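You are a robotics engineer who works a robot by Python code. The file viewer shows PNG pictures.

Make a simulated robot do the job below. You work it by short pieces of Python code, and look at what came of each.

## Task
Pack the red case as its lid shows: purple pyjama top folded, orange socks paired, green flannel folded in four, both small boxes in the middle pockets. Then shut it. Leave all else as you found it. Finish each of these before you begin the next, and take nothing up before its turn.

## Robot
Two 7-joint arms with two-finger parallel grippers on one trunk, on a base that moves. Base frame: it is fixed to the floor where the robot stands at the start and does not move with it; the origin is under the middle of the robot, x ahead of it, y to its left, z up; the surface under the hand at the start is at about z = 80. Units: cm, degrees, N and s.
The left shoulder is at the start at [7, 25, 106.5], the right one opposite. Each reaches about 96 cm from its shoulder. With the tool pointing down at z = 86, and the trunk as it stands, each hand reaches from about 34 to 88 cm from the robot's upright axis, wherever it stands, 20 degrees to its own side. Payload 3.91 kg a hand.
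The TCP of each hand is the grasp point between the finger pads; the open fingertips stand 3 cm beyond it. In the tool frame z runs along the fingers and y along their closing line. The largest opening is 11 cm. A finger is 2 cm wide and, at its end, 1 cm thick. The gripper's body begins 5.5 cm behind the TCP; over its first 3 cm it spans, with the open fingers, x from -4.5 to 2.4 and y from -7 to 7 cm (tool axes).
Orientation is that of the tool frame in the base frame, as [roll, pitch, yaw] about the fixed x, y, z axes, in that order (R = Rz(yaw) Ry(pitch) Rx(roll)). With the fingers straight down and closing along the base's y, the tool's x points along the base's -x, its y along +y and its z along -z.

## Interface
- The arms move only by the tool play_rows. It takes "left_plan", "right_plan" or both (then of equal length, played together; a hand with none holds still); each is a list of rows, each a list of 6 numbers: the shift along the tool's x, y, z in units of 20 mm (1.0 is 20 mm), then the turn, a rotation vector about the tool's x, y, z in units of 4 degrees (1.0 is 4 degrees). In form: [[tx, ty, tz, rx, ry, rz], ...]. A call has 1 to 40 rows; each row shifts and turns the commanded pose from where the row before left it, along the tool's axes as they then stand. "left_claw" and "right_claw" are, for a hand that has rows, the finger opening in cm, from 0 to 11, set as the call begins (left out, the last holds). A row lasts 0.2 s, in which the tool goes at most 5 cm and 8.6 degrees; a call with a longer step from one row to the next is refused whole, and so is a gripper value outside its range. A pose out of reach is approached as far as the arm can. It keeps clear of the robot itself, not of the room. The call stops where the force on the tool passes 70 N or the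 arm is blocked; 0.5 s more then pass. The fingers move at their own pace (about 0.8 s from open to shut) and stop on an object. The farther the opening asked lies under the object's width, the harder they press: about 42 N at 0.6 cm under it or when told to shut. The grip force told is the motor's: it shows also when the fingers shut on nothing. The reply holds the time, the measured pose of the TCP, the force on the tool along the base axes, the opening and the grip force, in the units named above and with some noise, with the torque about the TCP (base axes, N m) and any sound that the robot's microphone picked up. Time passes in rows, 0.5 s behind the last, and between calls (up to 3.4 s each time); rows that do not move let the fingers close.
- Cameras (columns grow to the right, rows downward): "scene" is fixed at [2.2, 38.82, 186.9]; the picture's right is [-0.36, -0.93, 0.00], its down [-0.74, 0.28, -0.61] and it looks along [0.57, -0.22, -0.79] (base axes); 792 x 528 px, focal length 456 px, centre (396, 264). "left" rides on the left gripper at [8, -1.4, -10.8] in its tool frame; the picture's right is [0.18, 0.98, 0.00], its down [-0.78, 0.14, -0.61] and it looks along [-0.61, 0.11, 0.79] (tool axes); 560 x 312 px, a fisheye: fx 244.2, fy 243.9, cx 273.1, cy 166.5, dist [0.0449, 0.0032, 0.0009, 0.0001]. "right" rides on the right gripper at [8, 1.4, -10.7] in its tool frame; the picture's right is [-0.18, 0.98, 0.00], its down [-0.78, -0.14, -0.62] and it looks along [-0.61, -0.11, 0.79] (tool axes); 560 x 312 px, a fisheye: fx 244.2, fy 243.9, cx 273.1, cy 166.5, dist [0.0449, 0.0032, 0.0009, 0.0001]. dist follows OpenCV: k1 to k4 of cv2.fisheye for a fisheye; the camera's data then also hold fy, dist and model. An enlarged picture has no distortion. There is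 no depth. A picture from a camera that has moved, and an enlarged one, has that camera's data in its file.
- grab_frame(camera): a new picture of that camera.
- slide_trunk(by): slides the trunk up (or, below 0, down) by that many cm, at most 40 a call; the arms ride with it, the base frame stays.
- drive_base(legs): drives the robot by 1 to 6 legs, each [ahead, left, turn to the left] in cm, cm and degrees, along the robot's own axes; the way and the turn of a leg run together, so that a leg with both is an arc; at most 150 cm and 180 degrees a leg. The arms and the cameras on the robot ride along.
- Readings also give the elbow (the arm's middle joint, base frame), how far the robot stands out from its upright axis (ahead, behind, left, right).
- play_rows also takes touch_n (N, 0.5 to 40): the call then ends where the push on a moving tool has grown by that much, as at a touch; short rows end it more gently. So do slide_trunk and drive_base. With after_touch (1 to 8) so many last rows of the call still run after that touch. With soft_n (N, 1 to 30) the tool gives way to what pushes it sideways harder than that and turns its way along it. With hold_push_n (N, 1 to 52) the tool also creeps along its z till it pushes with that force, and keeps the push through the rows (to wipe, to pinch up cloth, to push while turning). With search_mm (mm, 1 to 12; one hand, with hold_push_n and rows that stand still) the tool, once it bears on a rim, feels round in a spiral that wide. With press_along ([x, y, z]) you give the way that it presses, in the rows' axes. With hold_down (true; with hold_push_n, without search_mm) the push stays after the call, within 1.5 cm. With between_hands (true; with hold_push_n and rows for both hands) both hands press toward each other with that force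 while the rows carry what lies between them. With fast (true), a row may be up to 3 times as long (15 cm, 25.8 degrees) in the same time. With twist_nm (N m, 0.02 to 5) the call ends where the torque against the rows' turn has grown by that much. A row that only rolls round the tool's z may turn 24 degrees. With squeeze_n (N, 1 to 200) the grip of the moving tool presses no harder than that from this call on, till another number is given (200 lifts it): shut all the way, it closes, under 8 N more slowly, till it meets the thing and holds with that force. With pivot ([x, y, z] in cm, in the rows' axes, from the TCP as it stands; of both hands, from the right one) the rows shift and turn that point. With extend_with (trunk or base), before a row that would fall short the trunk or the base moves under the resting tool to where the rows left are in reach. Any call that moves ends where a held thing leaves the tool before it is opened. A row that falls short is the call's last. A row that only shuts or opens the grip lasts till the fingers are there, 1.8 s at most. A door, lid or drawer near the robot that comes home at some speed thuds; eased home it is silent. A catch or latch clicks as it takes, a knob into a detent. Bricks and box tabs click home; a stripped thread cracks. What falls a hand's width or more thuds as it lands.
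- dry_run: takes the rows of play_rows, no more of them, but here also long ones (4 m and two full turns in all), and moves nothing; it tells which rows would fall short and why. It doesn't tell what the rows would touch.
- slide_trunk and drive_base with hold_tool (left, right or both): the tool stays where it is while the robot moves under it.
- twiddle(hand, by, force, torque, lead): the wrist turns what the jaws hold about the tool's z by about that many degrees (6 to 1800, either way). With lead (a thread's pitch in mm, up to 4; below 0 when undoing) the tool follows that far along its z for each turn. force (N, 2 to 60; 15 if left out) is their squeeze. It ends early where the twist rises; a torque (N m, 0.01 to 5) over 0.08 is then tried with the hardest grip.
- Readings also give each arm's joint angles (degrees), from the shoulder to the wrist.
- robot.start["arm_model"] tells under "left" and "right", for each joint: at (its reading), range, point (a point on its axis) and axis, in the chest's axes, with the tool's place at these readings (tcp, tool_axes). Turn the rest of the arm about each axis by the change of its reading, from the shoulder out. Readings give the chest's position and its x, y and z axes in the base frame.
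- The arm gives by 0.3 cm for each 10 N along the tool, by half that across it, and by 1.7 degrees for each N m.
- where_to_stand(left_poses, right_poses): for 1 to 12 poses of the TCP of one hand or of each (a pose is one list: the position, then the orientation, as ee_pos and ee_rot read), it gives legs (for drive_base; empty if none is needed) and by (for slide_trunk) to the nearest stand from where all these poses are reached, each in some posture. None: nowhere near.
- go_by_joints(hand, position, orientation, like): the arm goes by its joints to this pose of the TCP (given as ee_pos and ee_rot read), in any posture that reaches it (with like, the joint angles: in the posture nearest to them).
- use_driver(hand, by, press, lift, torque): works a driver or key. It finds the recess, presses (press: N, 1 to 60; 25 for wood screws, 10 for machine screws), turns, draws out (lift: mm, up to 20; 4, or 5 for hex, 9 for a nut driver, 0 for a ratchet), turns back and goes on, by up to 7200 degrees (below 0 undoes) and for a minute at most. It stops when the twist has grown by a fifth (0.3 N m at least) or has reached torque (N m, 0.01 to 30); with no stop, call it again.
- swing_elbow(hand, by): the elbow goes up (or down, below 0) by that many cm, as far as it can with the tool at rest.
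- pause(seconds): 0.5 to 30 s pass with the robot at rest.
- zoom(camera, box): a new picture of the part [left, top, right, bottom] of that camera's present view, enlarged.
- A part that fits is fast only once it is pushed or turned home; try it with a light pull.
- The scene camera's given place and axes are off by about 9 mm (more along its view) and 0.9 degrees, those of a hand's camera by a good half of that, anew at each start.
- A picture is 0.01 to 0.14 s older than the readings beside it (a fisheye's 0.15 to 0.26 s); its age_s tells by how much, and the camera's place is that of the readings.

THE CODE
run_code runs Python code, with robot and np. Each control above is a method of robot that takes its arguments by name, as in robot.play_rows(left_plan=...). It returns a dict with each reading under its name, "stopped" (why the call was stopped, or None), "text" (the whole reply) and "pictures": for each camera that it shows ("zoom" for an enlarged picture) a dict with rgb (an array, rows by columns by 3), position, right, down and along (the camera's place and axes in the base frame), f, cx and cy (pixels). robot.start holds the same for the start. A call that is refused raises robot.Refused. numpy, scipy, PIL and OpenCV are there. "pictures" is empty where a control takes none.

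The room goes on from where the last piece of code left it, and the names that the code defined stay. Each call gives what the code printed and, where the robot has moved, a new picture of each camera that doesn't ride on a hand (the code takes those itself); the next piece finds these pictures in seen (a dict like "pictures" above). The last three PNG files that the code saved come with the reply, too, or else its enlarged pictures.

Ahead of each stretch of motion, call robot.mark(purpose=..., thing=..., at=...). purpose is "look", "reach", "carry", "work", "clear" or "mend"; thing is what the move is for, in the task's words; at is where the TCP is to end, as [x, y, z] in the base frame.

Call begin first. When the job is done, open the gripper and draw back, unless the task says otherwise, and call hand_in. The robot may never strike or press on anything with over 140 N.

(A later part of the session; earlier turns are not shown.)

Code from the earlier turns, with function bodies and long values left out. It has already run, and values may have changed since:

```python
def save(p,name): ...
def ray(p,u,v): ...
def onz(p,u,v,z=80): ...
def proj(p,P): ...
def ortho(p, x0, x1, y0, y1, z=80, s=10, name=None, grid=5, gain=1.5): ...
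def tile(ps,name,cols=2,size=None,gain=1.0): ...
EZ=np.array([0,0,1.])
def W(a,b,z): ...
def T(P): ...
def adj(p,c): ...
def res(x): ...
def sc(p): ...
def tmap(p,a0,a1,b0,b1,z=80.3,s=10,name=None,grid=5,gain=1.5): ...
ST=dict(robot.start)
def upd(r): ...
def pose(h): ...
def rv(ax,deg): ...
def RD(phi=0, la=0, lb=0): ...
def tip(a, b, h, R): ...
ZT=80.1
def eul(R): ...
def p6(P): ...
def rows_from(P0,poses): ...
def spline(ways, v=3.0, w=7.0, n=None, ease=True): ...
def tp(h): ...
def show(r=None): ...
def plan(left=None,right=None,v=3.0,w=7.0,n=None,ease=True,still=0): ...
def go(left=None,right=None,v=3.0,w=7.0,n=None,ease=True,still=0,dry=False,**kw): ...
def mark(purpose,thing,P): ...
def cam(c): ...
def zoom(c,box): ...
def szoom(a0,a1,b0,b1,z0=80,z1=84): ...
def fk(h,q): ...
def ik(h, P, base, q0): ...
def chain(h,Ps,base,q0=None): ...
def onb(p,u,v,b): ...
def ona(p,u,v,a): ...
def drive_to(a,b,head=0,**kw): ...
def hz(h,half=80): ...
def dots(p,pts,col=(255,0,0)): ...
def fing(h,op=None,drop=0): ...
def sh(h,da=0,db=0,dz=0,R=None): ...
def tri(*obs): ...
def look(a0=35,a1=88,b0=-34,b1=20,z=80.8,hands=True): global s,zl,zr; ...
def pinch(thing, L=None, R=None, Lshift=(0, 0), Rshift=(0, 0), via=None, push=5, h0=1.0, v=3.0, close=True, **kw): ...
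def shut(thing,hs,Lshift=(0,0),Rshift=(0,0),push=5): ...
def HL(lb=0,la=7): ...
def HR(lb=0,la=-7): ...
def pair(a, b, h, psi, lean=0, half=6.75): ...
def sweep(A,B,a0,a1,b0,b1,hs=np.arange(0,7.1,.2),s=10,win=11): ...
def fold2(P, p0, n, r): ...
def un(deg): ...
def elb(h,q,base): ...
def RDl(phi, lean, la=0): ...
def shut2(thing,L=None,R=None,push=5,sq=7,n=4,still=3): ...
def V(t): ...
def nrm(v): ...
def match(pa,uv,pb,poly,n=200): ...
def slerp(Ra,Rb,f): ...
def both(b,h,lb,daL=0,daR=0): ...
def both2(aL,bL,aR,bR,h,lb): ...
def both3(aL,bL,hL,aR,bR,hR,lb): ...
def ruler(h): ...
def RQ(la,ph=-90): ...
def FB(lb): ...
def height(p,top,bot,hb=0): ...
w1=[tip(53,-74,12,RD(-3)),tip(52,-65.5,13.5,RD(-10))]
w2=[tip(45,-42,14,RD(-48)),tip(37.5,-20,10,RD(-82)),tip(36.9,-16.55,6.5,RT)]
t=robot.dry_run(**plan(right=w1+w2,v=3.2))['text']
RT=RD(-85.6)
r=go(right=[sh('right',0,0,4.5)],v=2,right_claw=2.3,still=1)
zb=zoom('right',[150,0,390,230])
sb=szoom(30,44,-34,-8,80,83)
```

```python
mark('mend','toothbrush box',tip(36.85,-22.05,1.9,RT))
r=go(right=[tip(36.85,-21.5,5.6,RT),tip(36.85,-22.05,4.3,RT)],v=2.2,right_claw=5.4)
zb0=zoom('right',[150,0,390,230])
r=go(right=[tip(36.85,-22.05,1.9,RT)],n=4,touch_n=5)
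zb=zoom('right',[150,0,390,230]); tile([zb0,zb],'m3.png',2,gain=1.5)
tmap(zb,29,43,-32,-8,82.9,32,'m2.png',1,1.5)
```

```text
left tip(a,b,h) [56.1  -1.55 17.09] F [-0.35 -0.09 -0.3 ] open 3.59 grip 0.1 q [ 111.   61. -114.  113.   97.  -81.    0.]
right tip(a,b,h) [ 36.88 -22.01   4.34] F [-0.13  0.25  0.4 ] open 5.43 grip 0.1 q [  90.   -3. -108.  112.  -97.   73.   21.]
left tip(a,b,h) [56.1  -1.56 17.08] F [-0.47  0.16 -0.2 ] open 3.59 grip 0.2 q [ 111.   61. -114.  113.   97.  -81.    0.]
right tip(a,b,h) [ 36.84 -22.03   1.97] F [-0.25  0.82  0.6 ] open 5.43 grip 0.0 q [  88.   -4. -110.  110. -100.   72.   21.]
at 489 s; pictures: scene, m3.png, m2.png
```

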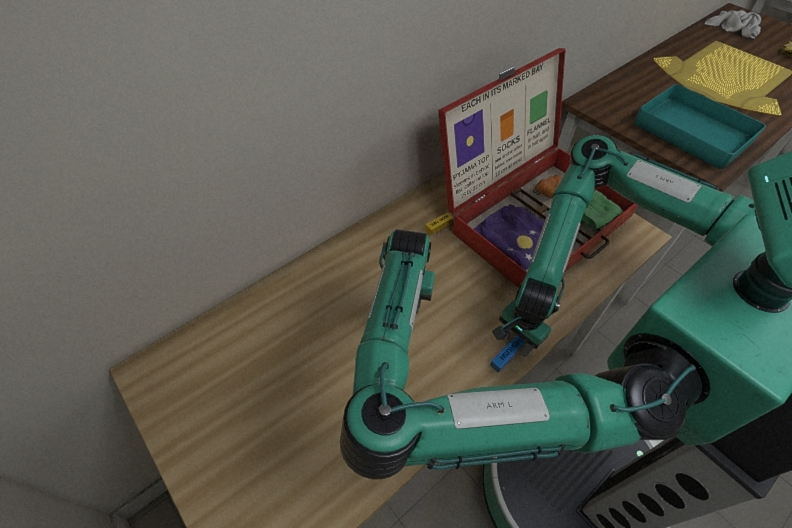

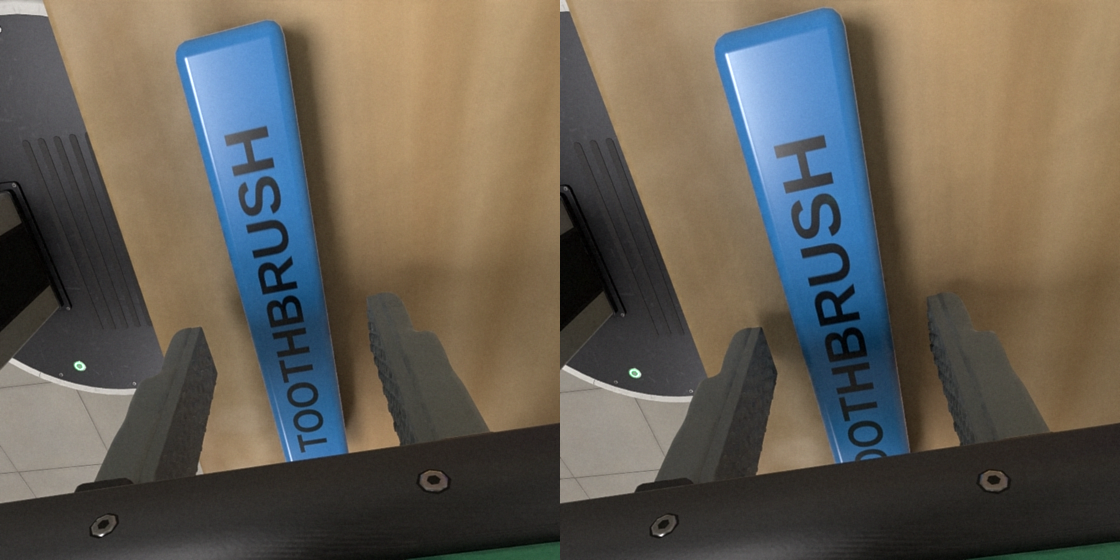

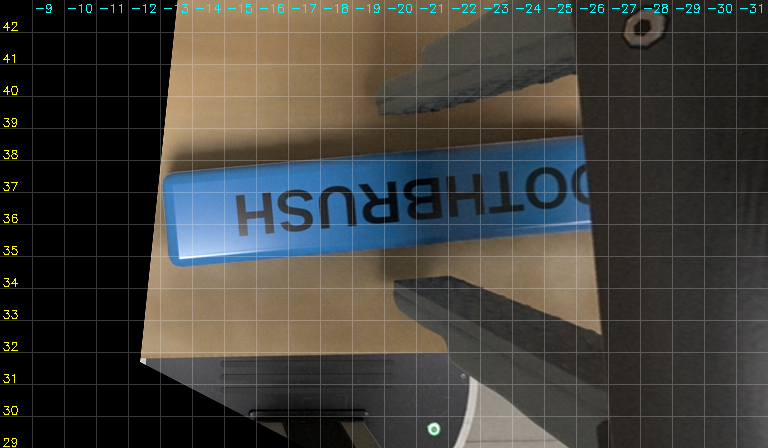

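```python
mark('work','toothbrush box',pose('right'))
r=upd(robot.play_rows(right_plan=[[0.]*6]*6,right_claw=0,squeeze_n=10)); show(r)
Pg=pose('right'); zg=zoom('right',[150,0,390,230])
if 2.3<ST['right_opening']<3.1 and abs(ST['right_wrist_force'][2])<6:
    F0=RD(0)
    wr=[tip(37.5,-22.5,9,RT),tip(42,-34,13.5,RD(-62)),tip(52.5,-60,13.5,RD(-10)),tip(54.0,-66.2,10.5,F0),tip(54.0,-66.3,6.0,F0)]
    t=robot.dry_run(**plan(right=wr,v=3))['text']; print(t[:300])
    if 'every row' in t:
        mark('carry','toothbrush box',tip(54,-66.3,2.3,F0))
        r=go(right=wr,v=3,still=2)
        zb=zoom('right',[150,0,390,230]); sp=szoom(44,66,-70,-62,80,88); tile([zg,zb,sp],'m3.png',3,gain=1.5)
        tmap(zb,42,66,-72,-60,81.8,36,'m1.png',1,1.8)
        tmap(zb,42,66,-72,-60,ZT+tp('right')[2]+0.85,36,'m2.png',1,1.8)
```

```text
left tip(a,b,h) [56.09 -1.55 17.07] F [-0.54 -0.03 -0.2 ] open 3.59 grip 0.1 q [ 111.   61. -114.  113.   97.  -81.    0.]
right tip(a,b,h) [ 36.88 -22.04   1.93] F [-0.47  0.48  2.5 ] open 2.95 grip 7.6 q [  88.   -4. -110.  110. -100.   72.   21.]
every row is in reach
left tip(a,b,h) [56.11 -1.66 17.11] F [-0.57  0.19 -0.2 ] open 3.59 grip 0.1 q [ 111.   61. -114.  113.   97.  -81.   -0.]
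right tip(a,b,h) [ 53.81 -66.49   6.03] F [-0.32  0.32  0.1 ] open 2.95 grip 7.6 q [  94.   62. -111.  114.  -96.   73. -127.]
at 497 s; pictures: scene, m1.png, m2.png
```

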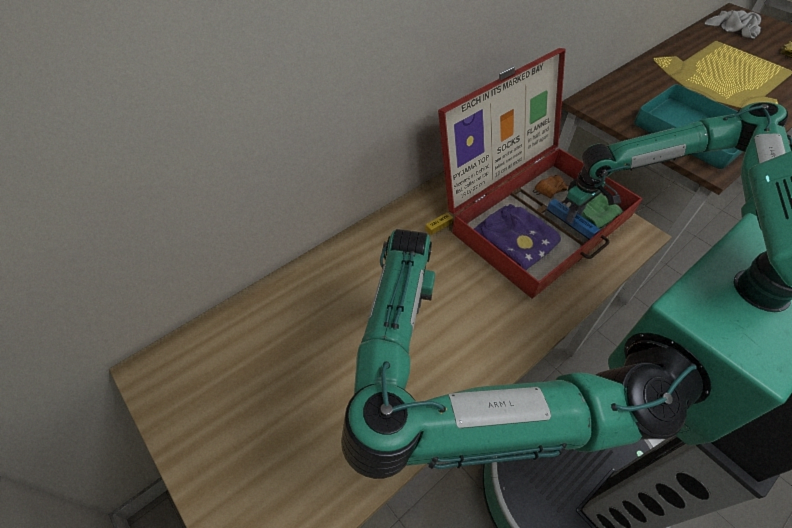

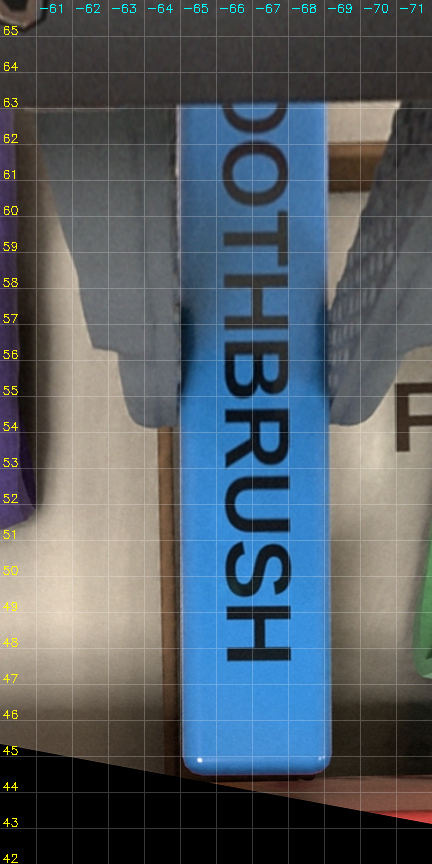

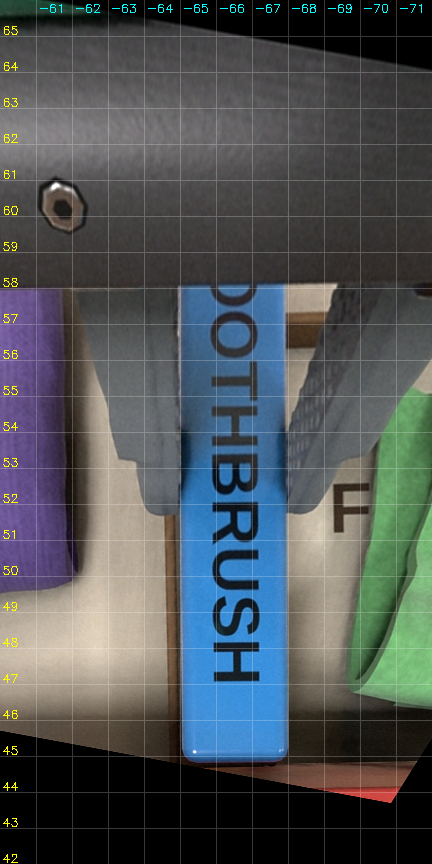

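```python
r=go(right=[sh('right',0.92,0,-2.0)],n=4,touch_n=4)
zb=zoom('right',[170,-0,340,150]); sp=szoom(56,66,-69,-64,80,85); tile([zb,sp],'m3.png',2,gain=1.7)
tmap(zb,42,60,-71,-62,81.8,44,'m1.png',1,1.8)
tmap(zb,42,60,-71,-62,ZT+tp('right')[2]+0.6,44,'m2.png',1,1.8)
```

```text
left tip(a,b,h) [56.12 -1.66 17.1 ] F [-0.54  0.29 -0.1 ] open 3.59 grip 0.0 q [ 111.   61. -114.  113.   97.  -81.   -0.]
right tip(a,b,h) [ 54.77 -66.48   4.04] F [-0.16  0.47  0.1 ] open 2.95 grip 8.0 q [  92.   60. -112.  112.  -97.   71. -127.]
at 499 s; pictures: scene, m3.png, m1.png, m2.png
```

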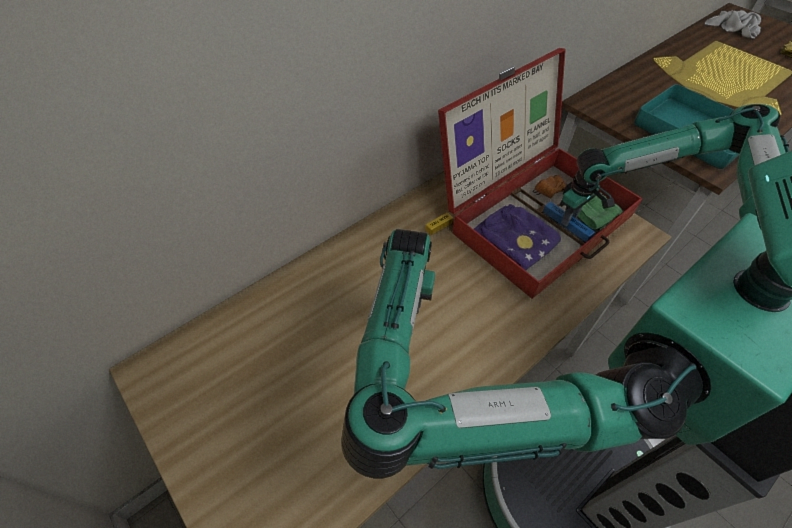

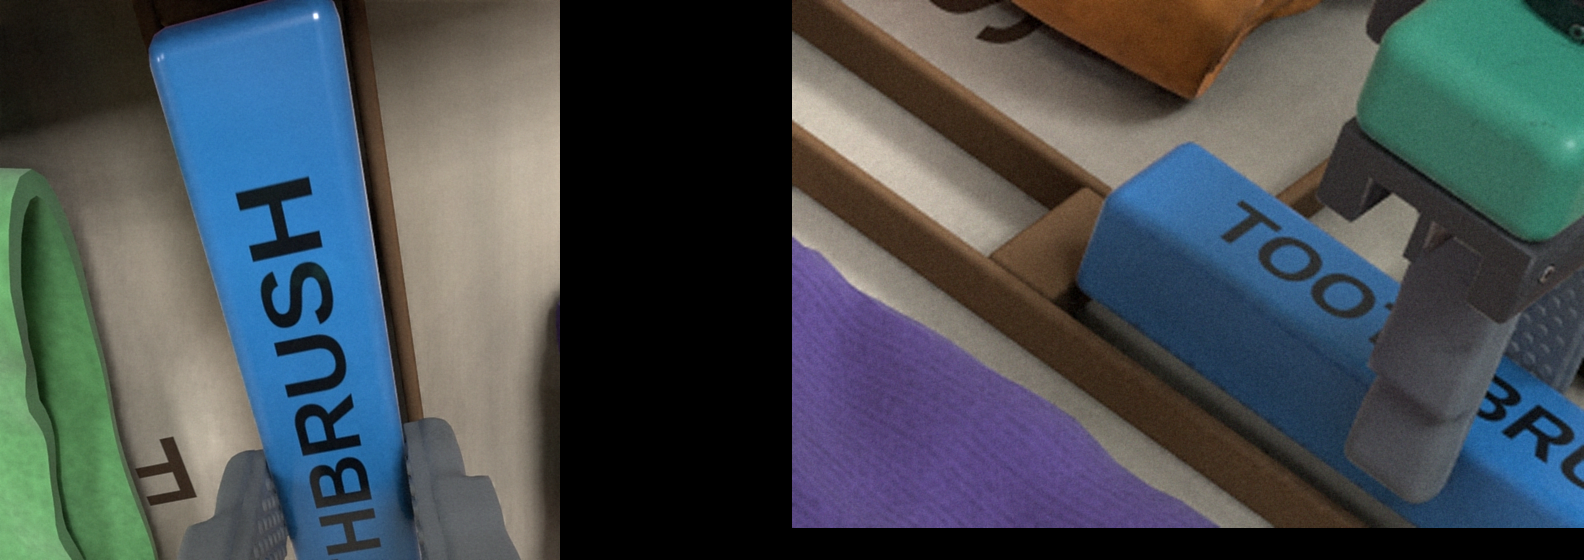

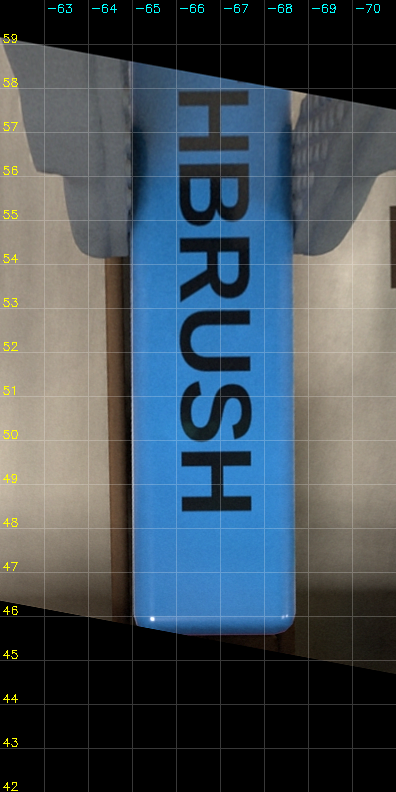

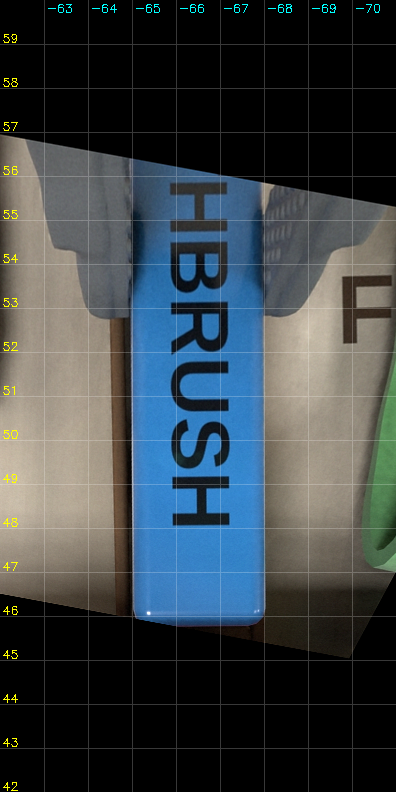

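```python
r=go(right=[sh('right',0,0,-1.9)],n=8,ease=False,touch_n=3)
print(r['text'][:400])
sp=szoom(44,66,-69,-64,80,84); zb=zoom('right',[170,-0,340,150]); tile([zb,sp],'m3.png',2,gain=1.7)
```

```text
STOPPED stopped in row 8 (right hand): the force on the tool changed by as much as was asked; the commanded pose now lies on the row's line, as far along as the tool got
left tip(a,b,h) [56.11 -1.65 17.1 ] F [-0.54  0.29 -0.1 ] open 3.59 grip 0.0 q [ 111.   61. -114.  113.   97.  -81.   -0.]
right tip(a,b,h) [ 54.75 -66.47   2.47] F [-0.54  0.6   0.3 ] open 2.95 grip 8.0 q [  92.   59. -113.  111.  -98.   69. -127.]
clock: 501.0
left_ee_pos: [53.7, 16.32, 100.2]
left_ee_rot: [179.8, 0.0, 148.5]
left_wrist_force: [-0.6, 0.1, -0.1]
left_torque: [-0.02, -0.07, 0.0]
left_opening: 3.59
left_grasp_force: 0.0
left_joint angles: [111.1, 60.8, -114.3, 112.9, 96.8, -80.8, -0.2]
left_elbow: [21.0, 33.41, 125.01]
right_ee_pos: [73.07, -45.53, 85.57]
right_ee_rot: [-179.8, 0.3, -161.6]
right_wrist_force: [-0.7, 0.4, 0.3]
at 501 s; pictures: scene, m3.png
```

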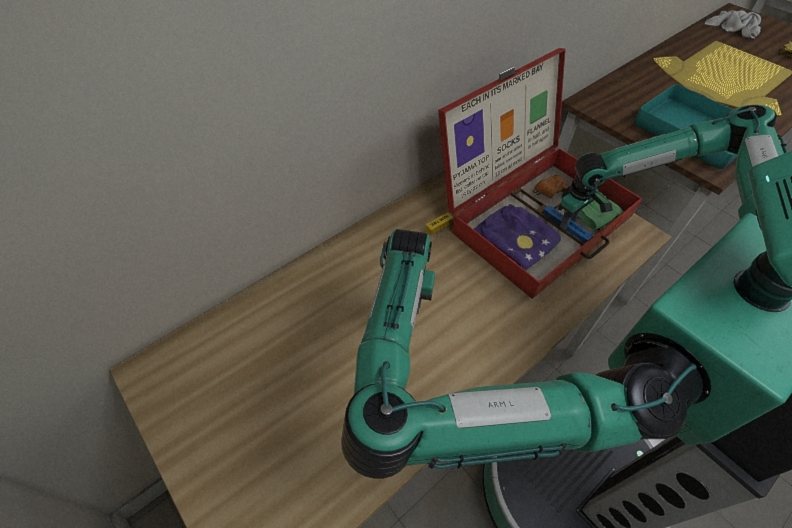

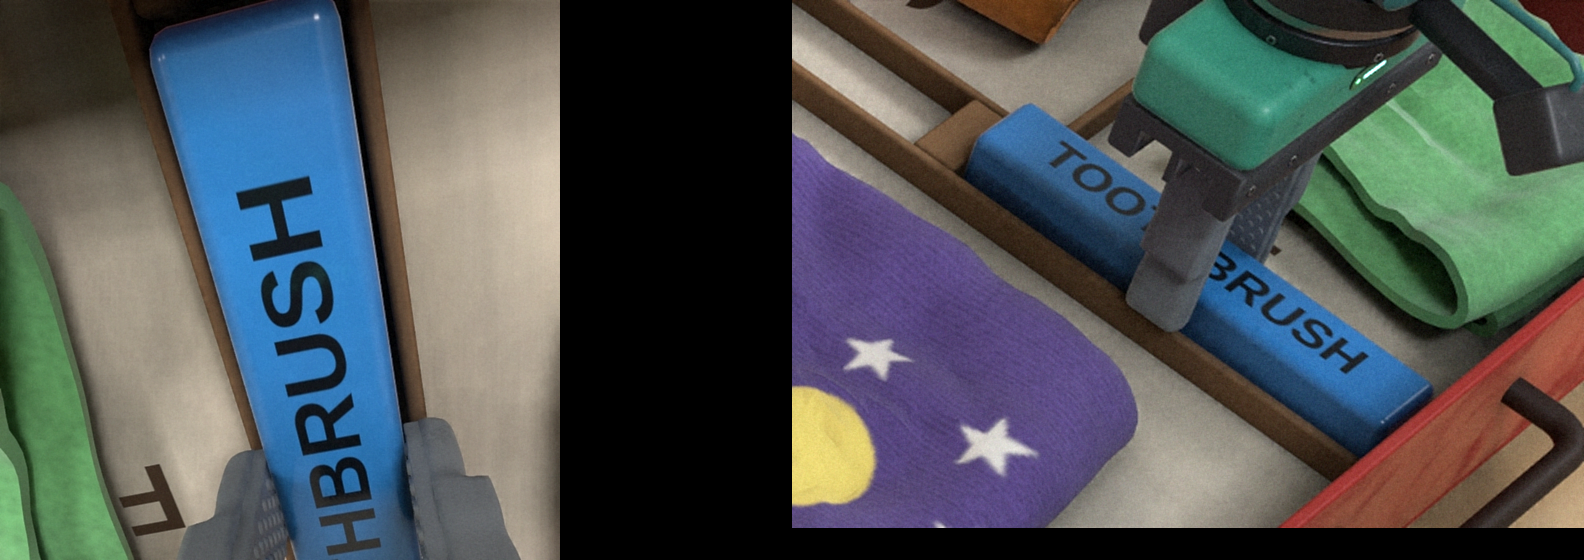

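```python
mark('clear','toothbrush box',sh('right',0,0,9))
r=upd(robot.play_rows(right_plan=[[0.]*6]*2,right_claw=5.2,squeeze_n=200))
r=go(right=[tip(54.8,-66.3,6,F0),tip(55,-64,12,RD(-6))],v=2.5)
zb=zoom('right',[170,0,390,200]); sy=szoom(74,88,-44,-28,80,100); tile([zb,sy],'m3.png',2,gain=1.6)
for lb in (14,20):
    RY=rv(EZ,-3.3)@RD(-90,0,lb)
    for ba in (2.7,11):
        print(lb,ba); q=chain('right',[tip(70,-33,14,RY),tip(80,-34.5,2.2,RY)],(ba,-34,0,118.2)); print('  elbow',elb('right',q,(ba,-34,0,118.2)))
        chain('right',[tip(67.5,-66.3,2.6,RD(0,-lb,0))],(ba,-34,0,118.2))
```

```text
left tip(a,b,h) [56.11 -1.65 17.09] F [-0.6   0.41 -0.2 ] open 3.59 grip 0.2 q [ 111.   61. -114.  113.   97.  -81.   -0.]
right tip(a,b,h) [ 54.99 -64.01  11.95] F [-0.25  0.51  0.2 ] open 5.26 grip 0.0 q [ 100.   59. -108.  114.  -90.   79. -120.]
14 2.7
right [ 70.04 -32.28  97.01] [  97.    0. -107.   61.  -82.   91.  -28.] err 0.00
right [ 80.04 -33.78  85.21] [  79.  -20. -111.    6.  -86.   84.  -59.] err 0.99
  elbow [ 45.69 -43.78 110.77]
right [ 66.77 -66.3   85.61] [  89.   51. -111.   95. -103.   59. -131.] err 0.00
14 11
right [ 70.04 -32.28  97.01] [ 100.    6. -109.   81.  -80.   88.  -15.] err 0.00
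right [ 80.04 -33.78  85.21] [  87.   -2. -113.   52.  -85.   82.  -32.] err 0.00
  elbow [ 57.55 -55.8  115.78]
right [ 66.77 -66.3   85.61] [  90.   59. -113.  110. -111.   61. -122.] err 0.00
20 2.7
right [ 70.06 -31.98  96.92] [  96.   -3. -109.   57.  -84.   95.  -29.] err 0.00
right [ 80.06 -33.48  85.12] [  79.  -21. -108.    6.  -94.   87.  -57.] err 1.91
  elbow [ 45.26 -42.91 110.54]
right [ 66.47 -66.3   85.52] [  89.   53. -111.   99. -112.   56. -125.] err 0.00
20 11
right [ 70.06 -31.98  96.92] [ 100.    2. -110.   78.  -80.   93.  -15.] err 0.00
right [ 80.06 -33.48  85.12] [  87.   -6. -116.   48.  -86.   86.  -33.] err 0.00
  elbow [ 57.21 -53.06 115.38]
right [ 66.47 -66.3   85.52] [  89.   61. -112.  114. -120.   59. -117.] err 0.00
at 503 s; pictures: scene, m3.png
```

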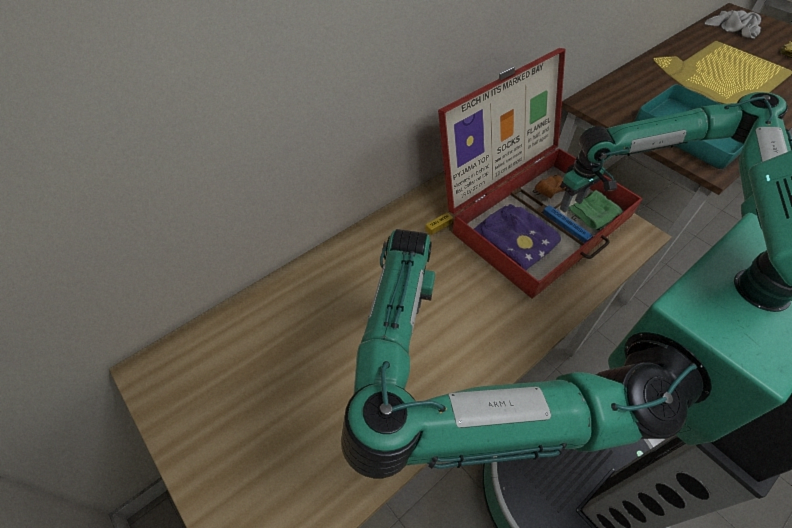

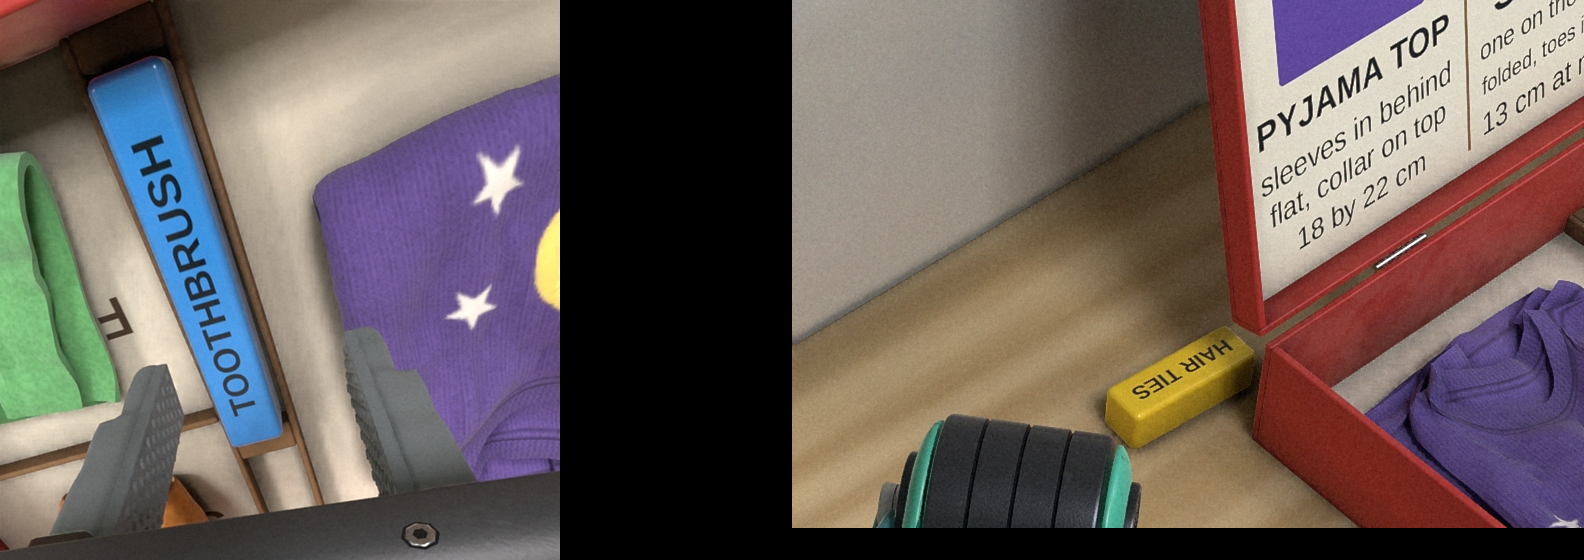

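```python
print('case corner',T(onz(sy,460,437,ZT)),'top',T(onz(sy,476,346,ZT+7.6)))
RY=rv(EZ,-3.3)@RD(-90,0,17)
wl=[tip(70,-17,14,slerp(pose('left')[1],RY,0.6)),tip(79.5,-29.5,8.5,RY),tip(80,-32.5,6.0,RY)]
t=robot.dry_run(**plan(left=wl+[tip(80,-34.5,2.0,RY)],v=3))['text']; print(t[:400])
chain('left',wl+[tip(80,-34.5,2.0,RY)],(2.7,-34,0,118.2))
chain('left',[tip(60,-66.3,13,RD(0,-17,0)),tip(67.5,-66.3,2.4,RD(0,-17,0))],(3,-58,0,118.2))
if 'every row' in t:
    mark('reach','hair-ties box',tip(80,-34.5,2.0,RY))
    r=go(left=wl,v=3,left_claw=5.4,still=1)
    zl=zoom('left',[160,0,390,220]); tile([zl,cam('left')],'m3.png',2,gain=1.6)
    tmap(zl,72,88,-44,-26,82.9,36,'m2.png',1,1.7)
```

```text
case corner [ 75.26 -37.57  80.1 ] top [ 75.18 -37.66  87.7 ]
every row is in reach
left [ 69.95 -16.46  97.05] [  97.   35. -105.   83.  104.  -72.  -31.] err 0.00
left [ 79.55 -28.62  91.47] [ 86.  11. -99.  46. 109. -72. -61.] err 0.00
left [ 80.05 -31.62  88.97] [ 84.   5. -99.  40. 109. -71. -63.] err 0.00
left [ 80.05 -33.62  84.97] [ 80.   1. -99.  33. 109. -69. -66.] err 0.00
left [ 59.12 -66.3   95.97] [  98.    6. -105.   95.   79.  -75.   91.] err 0.00
left [ 66.62 -66.3   85.37] [  88.    2. -110.   77.   75.  -66.   81.] err 0.00
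left tip(a,b,h) [ 80.03 -32.38   5.9 ] F [-0.57 -0.12 -0.4 ] open 5.39 grip 0.0 q [ 84.   8. -99.  45. 108. -70. -60.]
right tip(a,b,h) [ 55.03 -64.09  11.99] F [0.35 0.41 0.4 ] open 5.26 grip 0.0 q [  99.   59. -108.  114.  -90.   78. -120.]
at 508 s; pictures: scene, m3.png, m2.png
```

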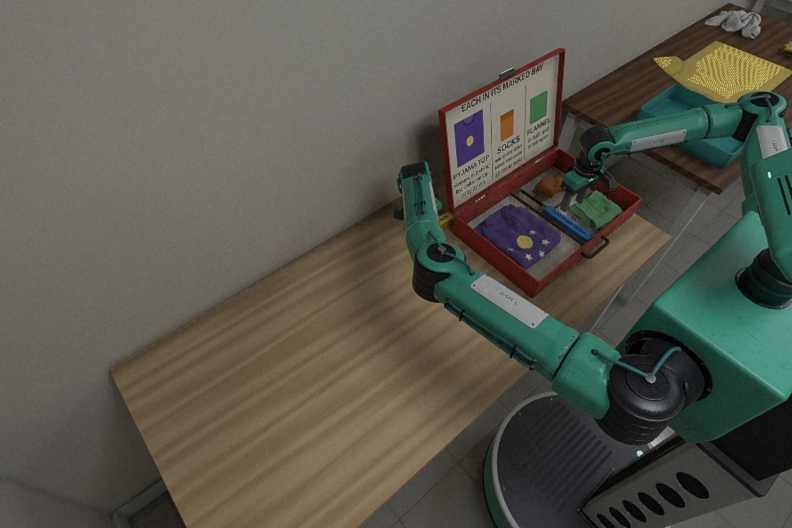

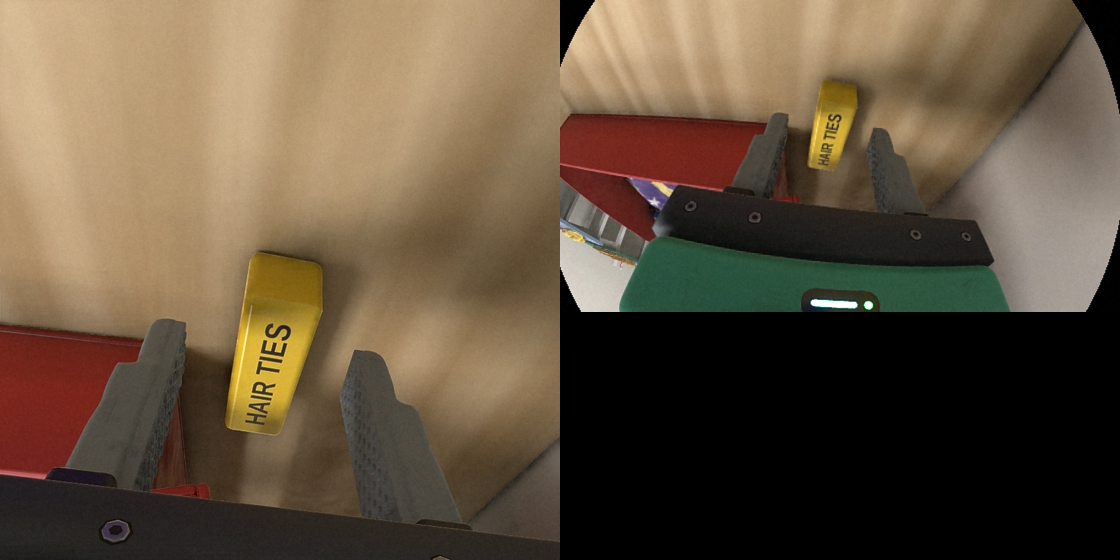

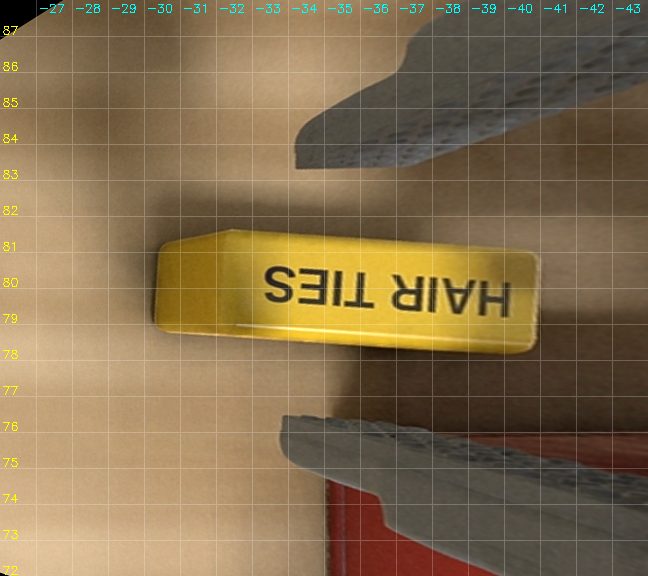

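```python
r=go(left=[tip(80.05,-34.6,1.9,RY)],n=6,touch_n=4,left_claw=5.0)
zl=zoom('left',[160,0,390,220]); tile([zl],'m3.png',1,gain=1.6)
tmap(zl,72,88,-44,-26,82.9,36,'m2.png',1,1.7)
```

```text
left tip(a,b,h) [ 80.07 -34.54   1.91] F [-0.57  0.19 -0.1 ] open 4.97 grip 0.1 q [ 80.   4. -98.  40. 106. -68. -62.]
right tip(a,b,h) [ 55.04 -64.11  11.99] F [-0.03  0.22  0.4 ] open 5.26 grip 0.0 q [  99.   59. -108.  114.  -90.   78. -120.]
at 510 s; pictures: scene, m3.png, m2.png
```

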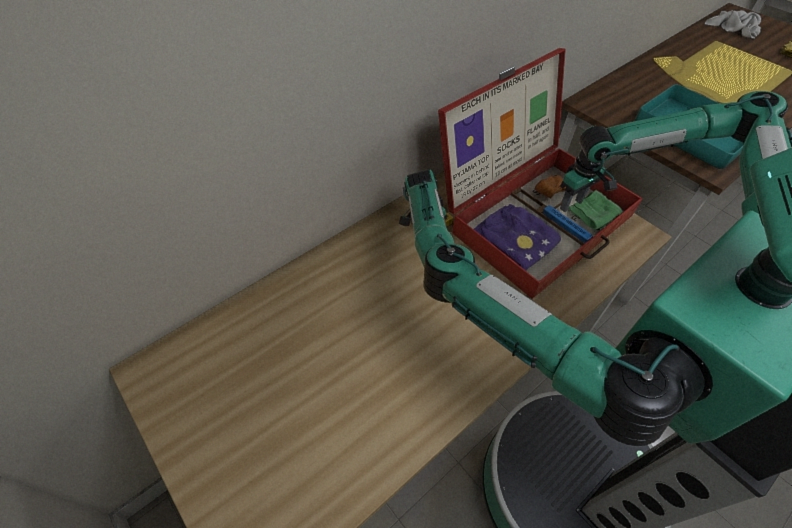

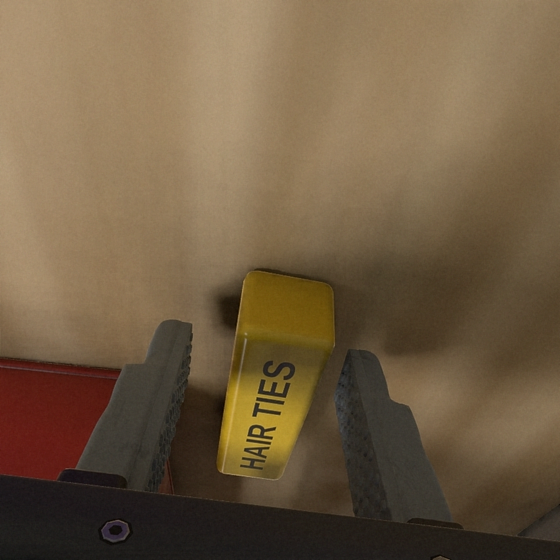

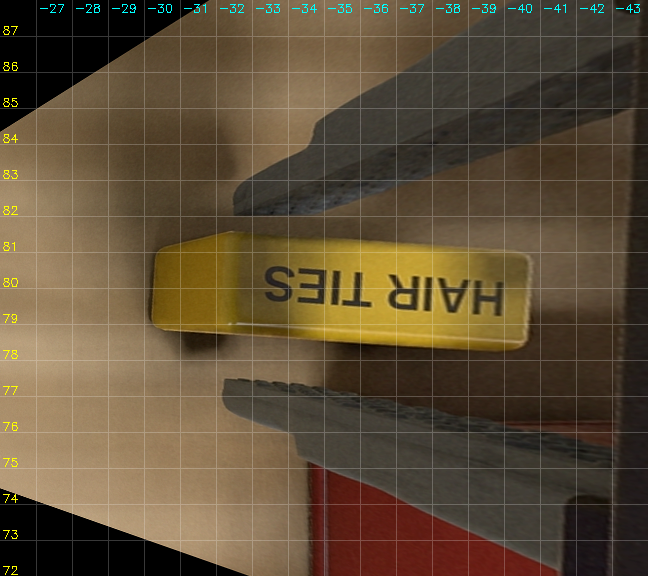

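```python
mark('work','hair-ties box',pose('left'))
r=upd(robot.play_rows(left_plan=[[0.]*6]*6,left_claw=0,squeeze_n=11)); show(r)
zg=zoom('left',[160,0,390,220])
RH=RD(0,-17,0)
if 2.4<ST['left_opening']<3.1 and np.linalg.norm(ST['left_wrist_force'])<7:
    wl=[tip(80.1,-32.5,3.2,RY),tip(79.5,-28.5,6,RY),tip(71,-29,13,slerp(RY,RH,0.45)),tip(63,-40,14,RH)]
    t=robot.dry_run(**plan(left=wl,v=2.8))['text']; print(t[:400])
    if 'every row' in t:
        mark('carry','hair-ties box',tip(67.3,-66.3,2.3,RH))
        r=go(left=wl,v=2.8)
        tile([zg,zoom('left',[160,0,390,220])],'m3.png',2,gain=1.6)
```

```text
left tip(a,b,h) [ 80.03 -34.57   1.96] F [-0.22 -0.35  0.7 ] open 2.93 grip 10.5 q [ 80.   4. -98.  40. 106. -68. -62.]
right tip(a,b,h) [ 55.03 -64.11  11.99] F [-0.19  0.38  0.5 ] open 5.26 grip 0.2 q [  99.   59. -108.  114.  -90.   78. -120.]
every row is in reach
left tip(a,b,h) [ 62.9  -40.1   13.91] F [-0.57  0.19 -0.4 ] open 2.93 grip 10.5 q [ 104.    8. -111.   94.   84.  -69.   89.]
right tip(a,b,h) [ 55.03 -64.1   11.94] F [-0.03  0.85  0.3 ] open 5.26 grip 0.1 q [  99.   59. -108.  114.  -90.   78. -120.]
at 517 s; pictures: scene, m3.png
```

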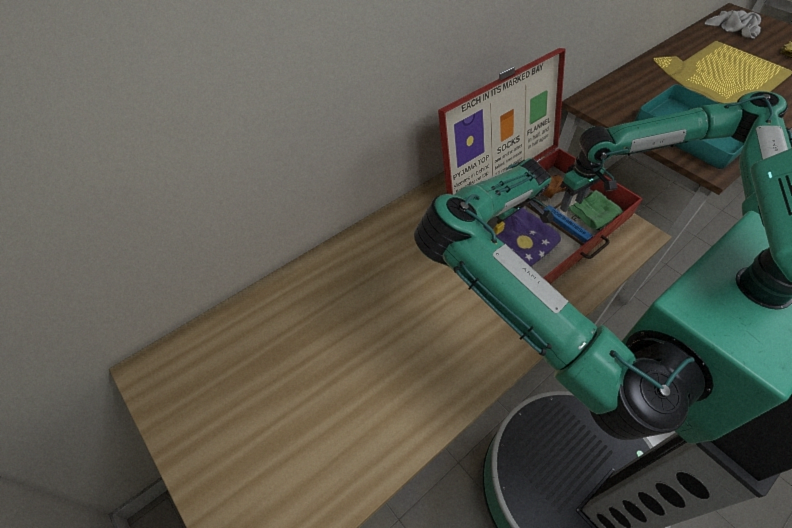

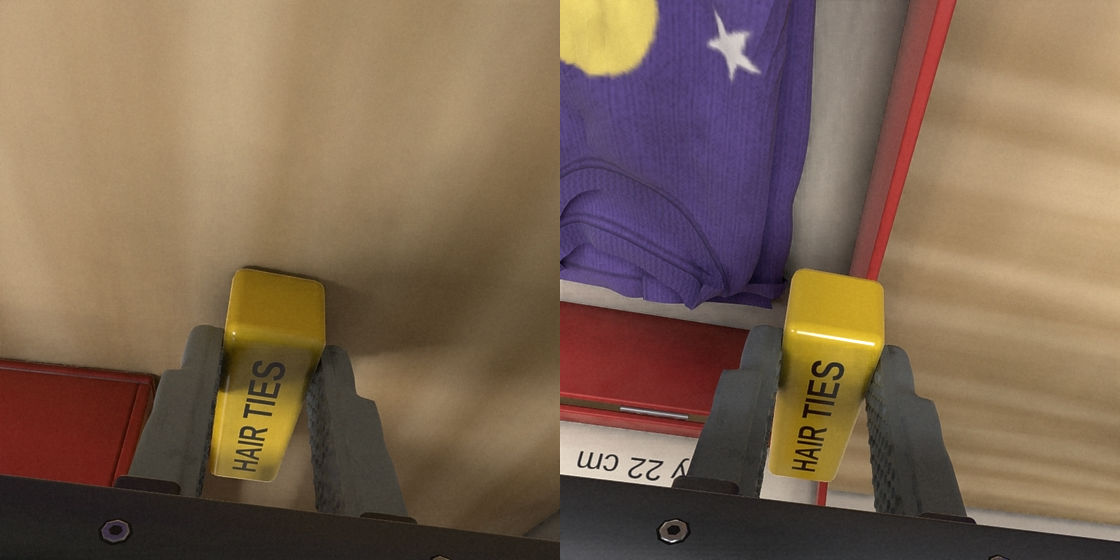

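```python
print('right elbow',T(np.array(ST['right_elbow'])))
r=drive_to(3.3,-58); show(r); print(T([*ST['robot x, y, heading'][:2],0]),ST['robot x, y, heading'])
if not r.get('stopped'):
    wl=[tip(66.5,-66.0,10,RH),tip(67.2,-66.3,6.0,RH)]
    t=robot.dry_run(**plan(left=wl+[tip(67.2,-66.3,2.3,RH)],v=2))['text']; print(t[:400])
    zl0=zoom('left',[160,0,390,220])
    if 'every row' in t:
        r=go(left=wl,v=2,still=1)
        zl=zoom('left',[180,0,370,200]); tile([zl0,zl],'m3.png',2,gain=1.6)
        tmap(zl,56,78,-72,-60,81.8,36,'m1.png',1,1.8)
        tmap(zl,56,78,-72,-60,ZT+tp('left')[2]+0.75,36,'m2.png',1,1.8)
```

```text
right elbow [ 31.84 -92.25 121.61]
left tip(a,b,h) [ 63.76 -63.8   13.91] F [-0.57  0.19 -0.6 ] open 2.93 grip 10.8 q [ 104.    8. -111.   94.   84.  -69.   89.]
right tip(a,b,h) [ 56.11 -87.86  11.93] F [-0.16  0.47  0.7 ] open 5.26 grip 0.1 q [  99.   59. -108.  114.  -90.   78. -120.]
[  4.2  -58.32   0.  ] [22.58, -53.93, 18.5]
every row is in reach
left tip(a,b,h) [ 67.2  -66.35   5.97] F [-0.38  0.13 -0.5 ] open 2.93 grip 10.6 q [  96.    2. -115.   83.   81.  -64.   85.]
right tip(a,b,h) [ 56.13 -87.9   11.91] F [-0.16  0.47  0.6 ] open 5.26 grip 0.2 q [  99.   59. -108.  114.  -90.   79. -120.]
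at 522 s; pictures: scene, m3.png, m1.png, m2.png
```

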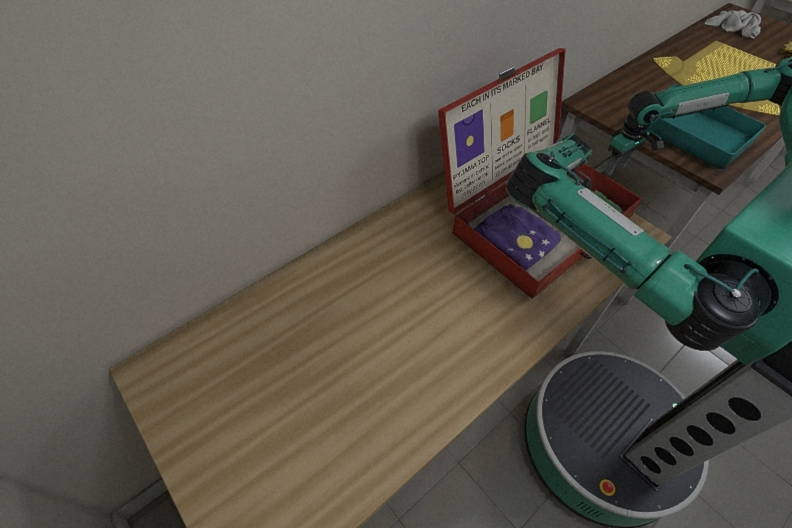

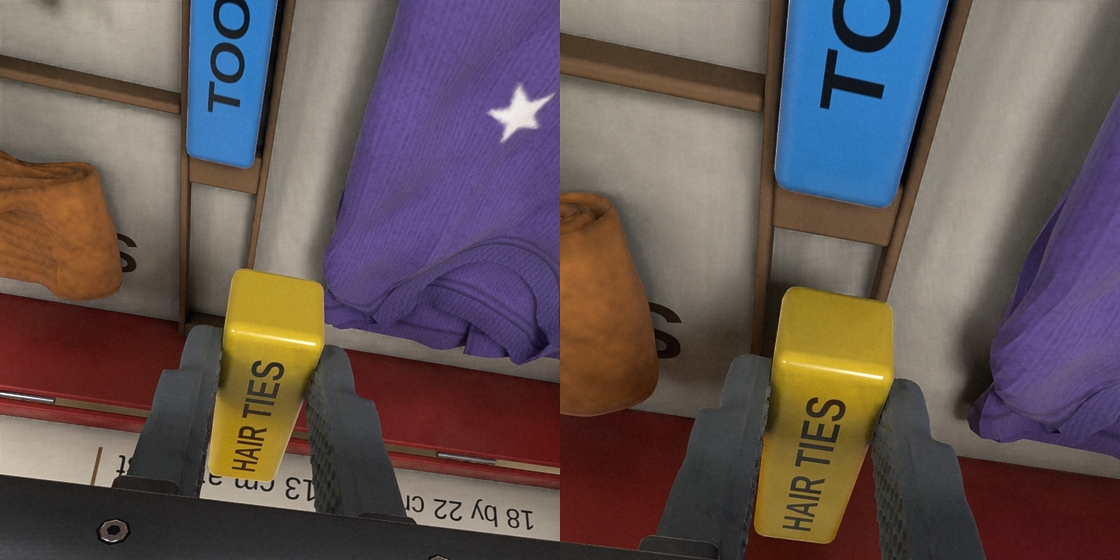

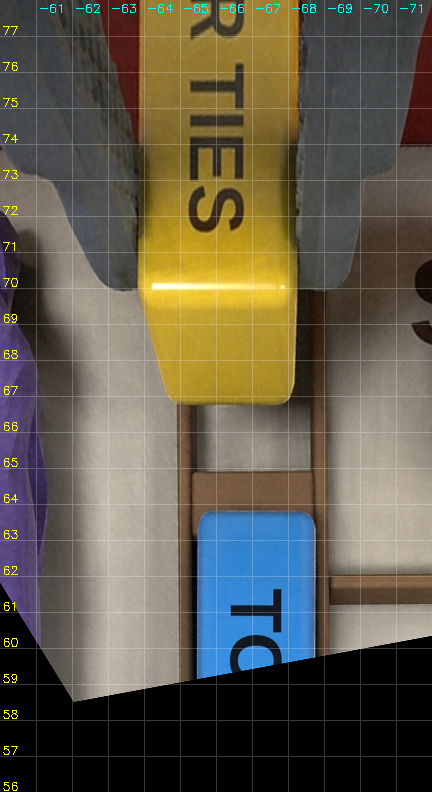

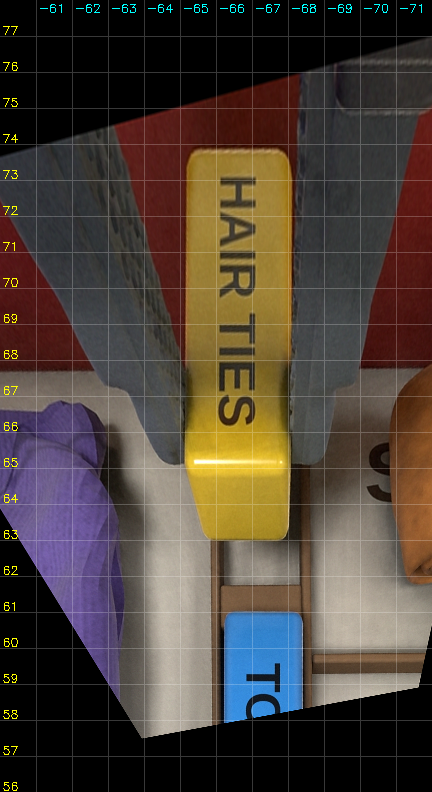

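```python
r=go(left=[sh('left',0.27,-0.38,-1.95)],n=4,touch_n=4)
zl=zoom('left',[210,50,340,190]); tile([zl],'m3.png',1,gain=1.7)
tmap(zl,60,76,-71,-63,81.8,50,'m1.png',1,1.8)
tmap(zl,60,76,-71,-63,ZT+tp('left')[2]+0.75,50,'m2.png',1,1.8)
```

```text
left tip(a,b,h) [ 67.49 -66.72   4.02] F [-0.51  0.06 -0.3 ] open 2.93 grip 10.8 q [  94.    1. -115.   81.   79.  -63.   85.]
right tip(a,b,h) [ 56.13 -87.9   11.9 ] F [0.   0.32 0.4 ] open 5.26 grip 0.1 q [  99.   59. -108.  114.  -90.   79. -120.]
at 523 s; pictures: scene, m3.png, m1.png, m2.png
```

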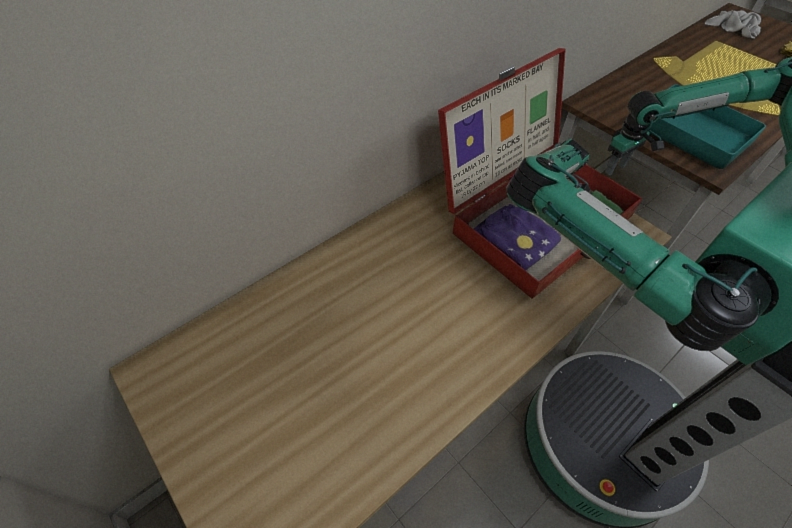

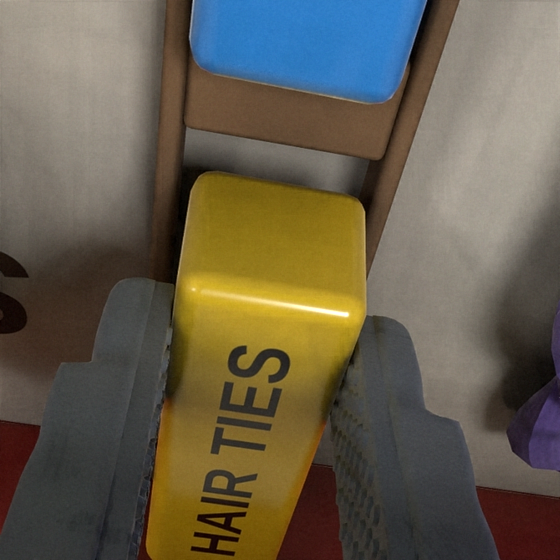

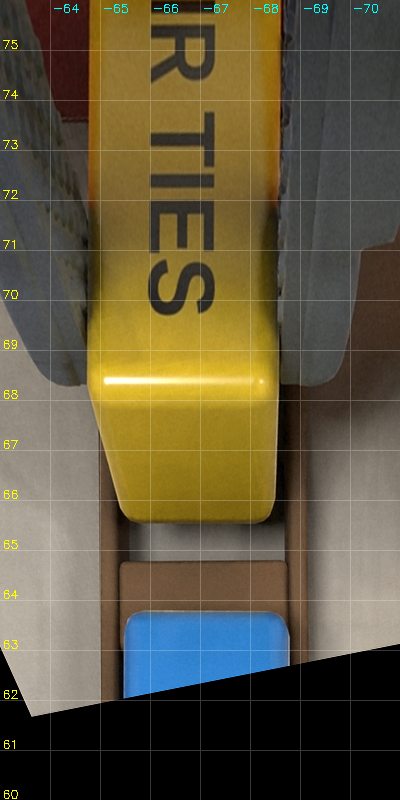

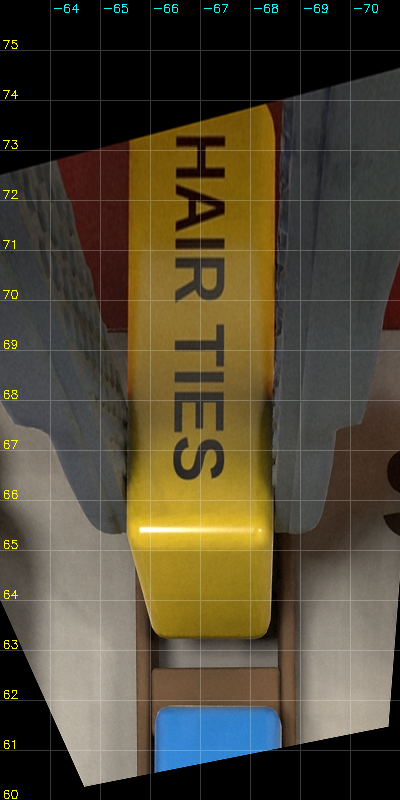

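```python
r=go(left=[sh('left',-0.2,-0.03,-0.3),sh('left',-0.2,-0.03,-1.9)],n=8,ease=False,touch_n=3)
zl=zoom('left',[210,50,340,190]); zr=cam('right'); tile([zl,zr],'m3.png',2,gain=1.7)
```

```text
STOPPED stopped in row 8 (left hand): the force on the tool changed by as much as was asked; the commanded pose now lies on the row's line, as far along as the tool got
left tip(a,b,h) [ 67.28 -66.82   2.44] F [-0.28  0.1   0.2 ] open 2.93 grip 10.8 q [  92.    1. -116.   80.   78.  -62.   86.]
right tip(a,b,h) [ 56.12 -87.89  11.9 ] F [-0.06  0.44  0.5 ] open 5.26 grip 0.0 q [  99.   59. -108.  114.  -90.   79. -120.]
at 526 s; pictures: scene, m3.png
```

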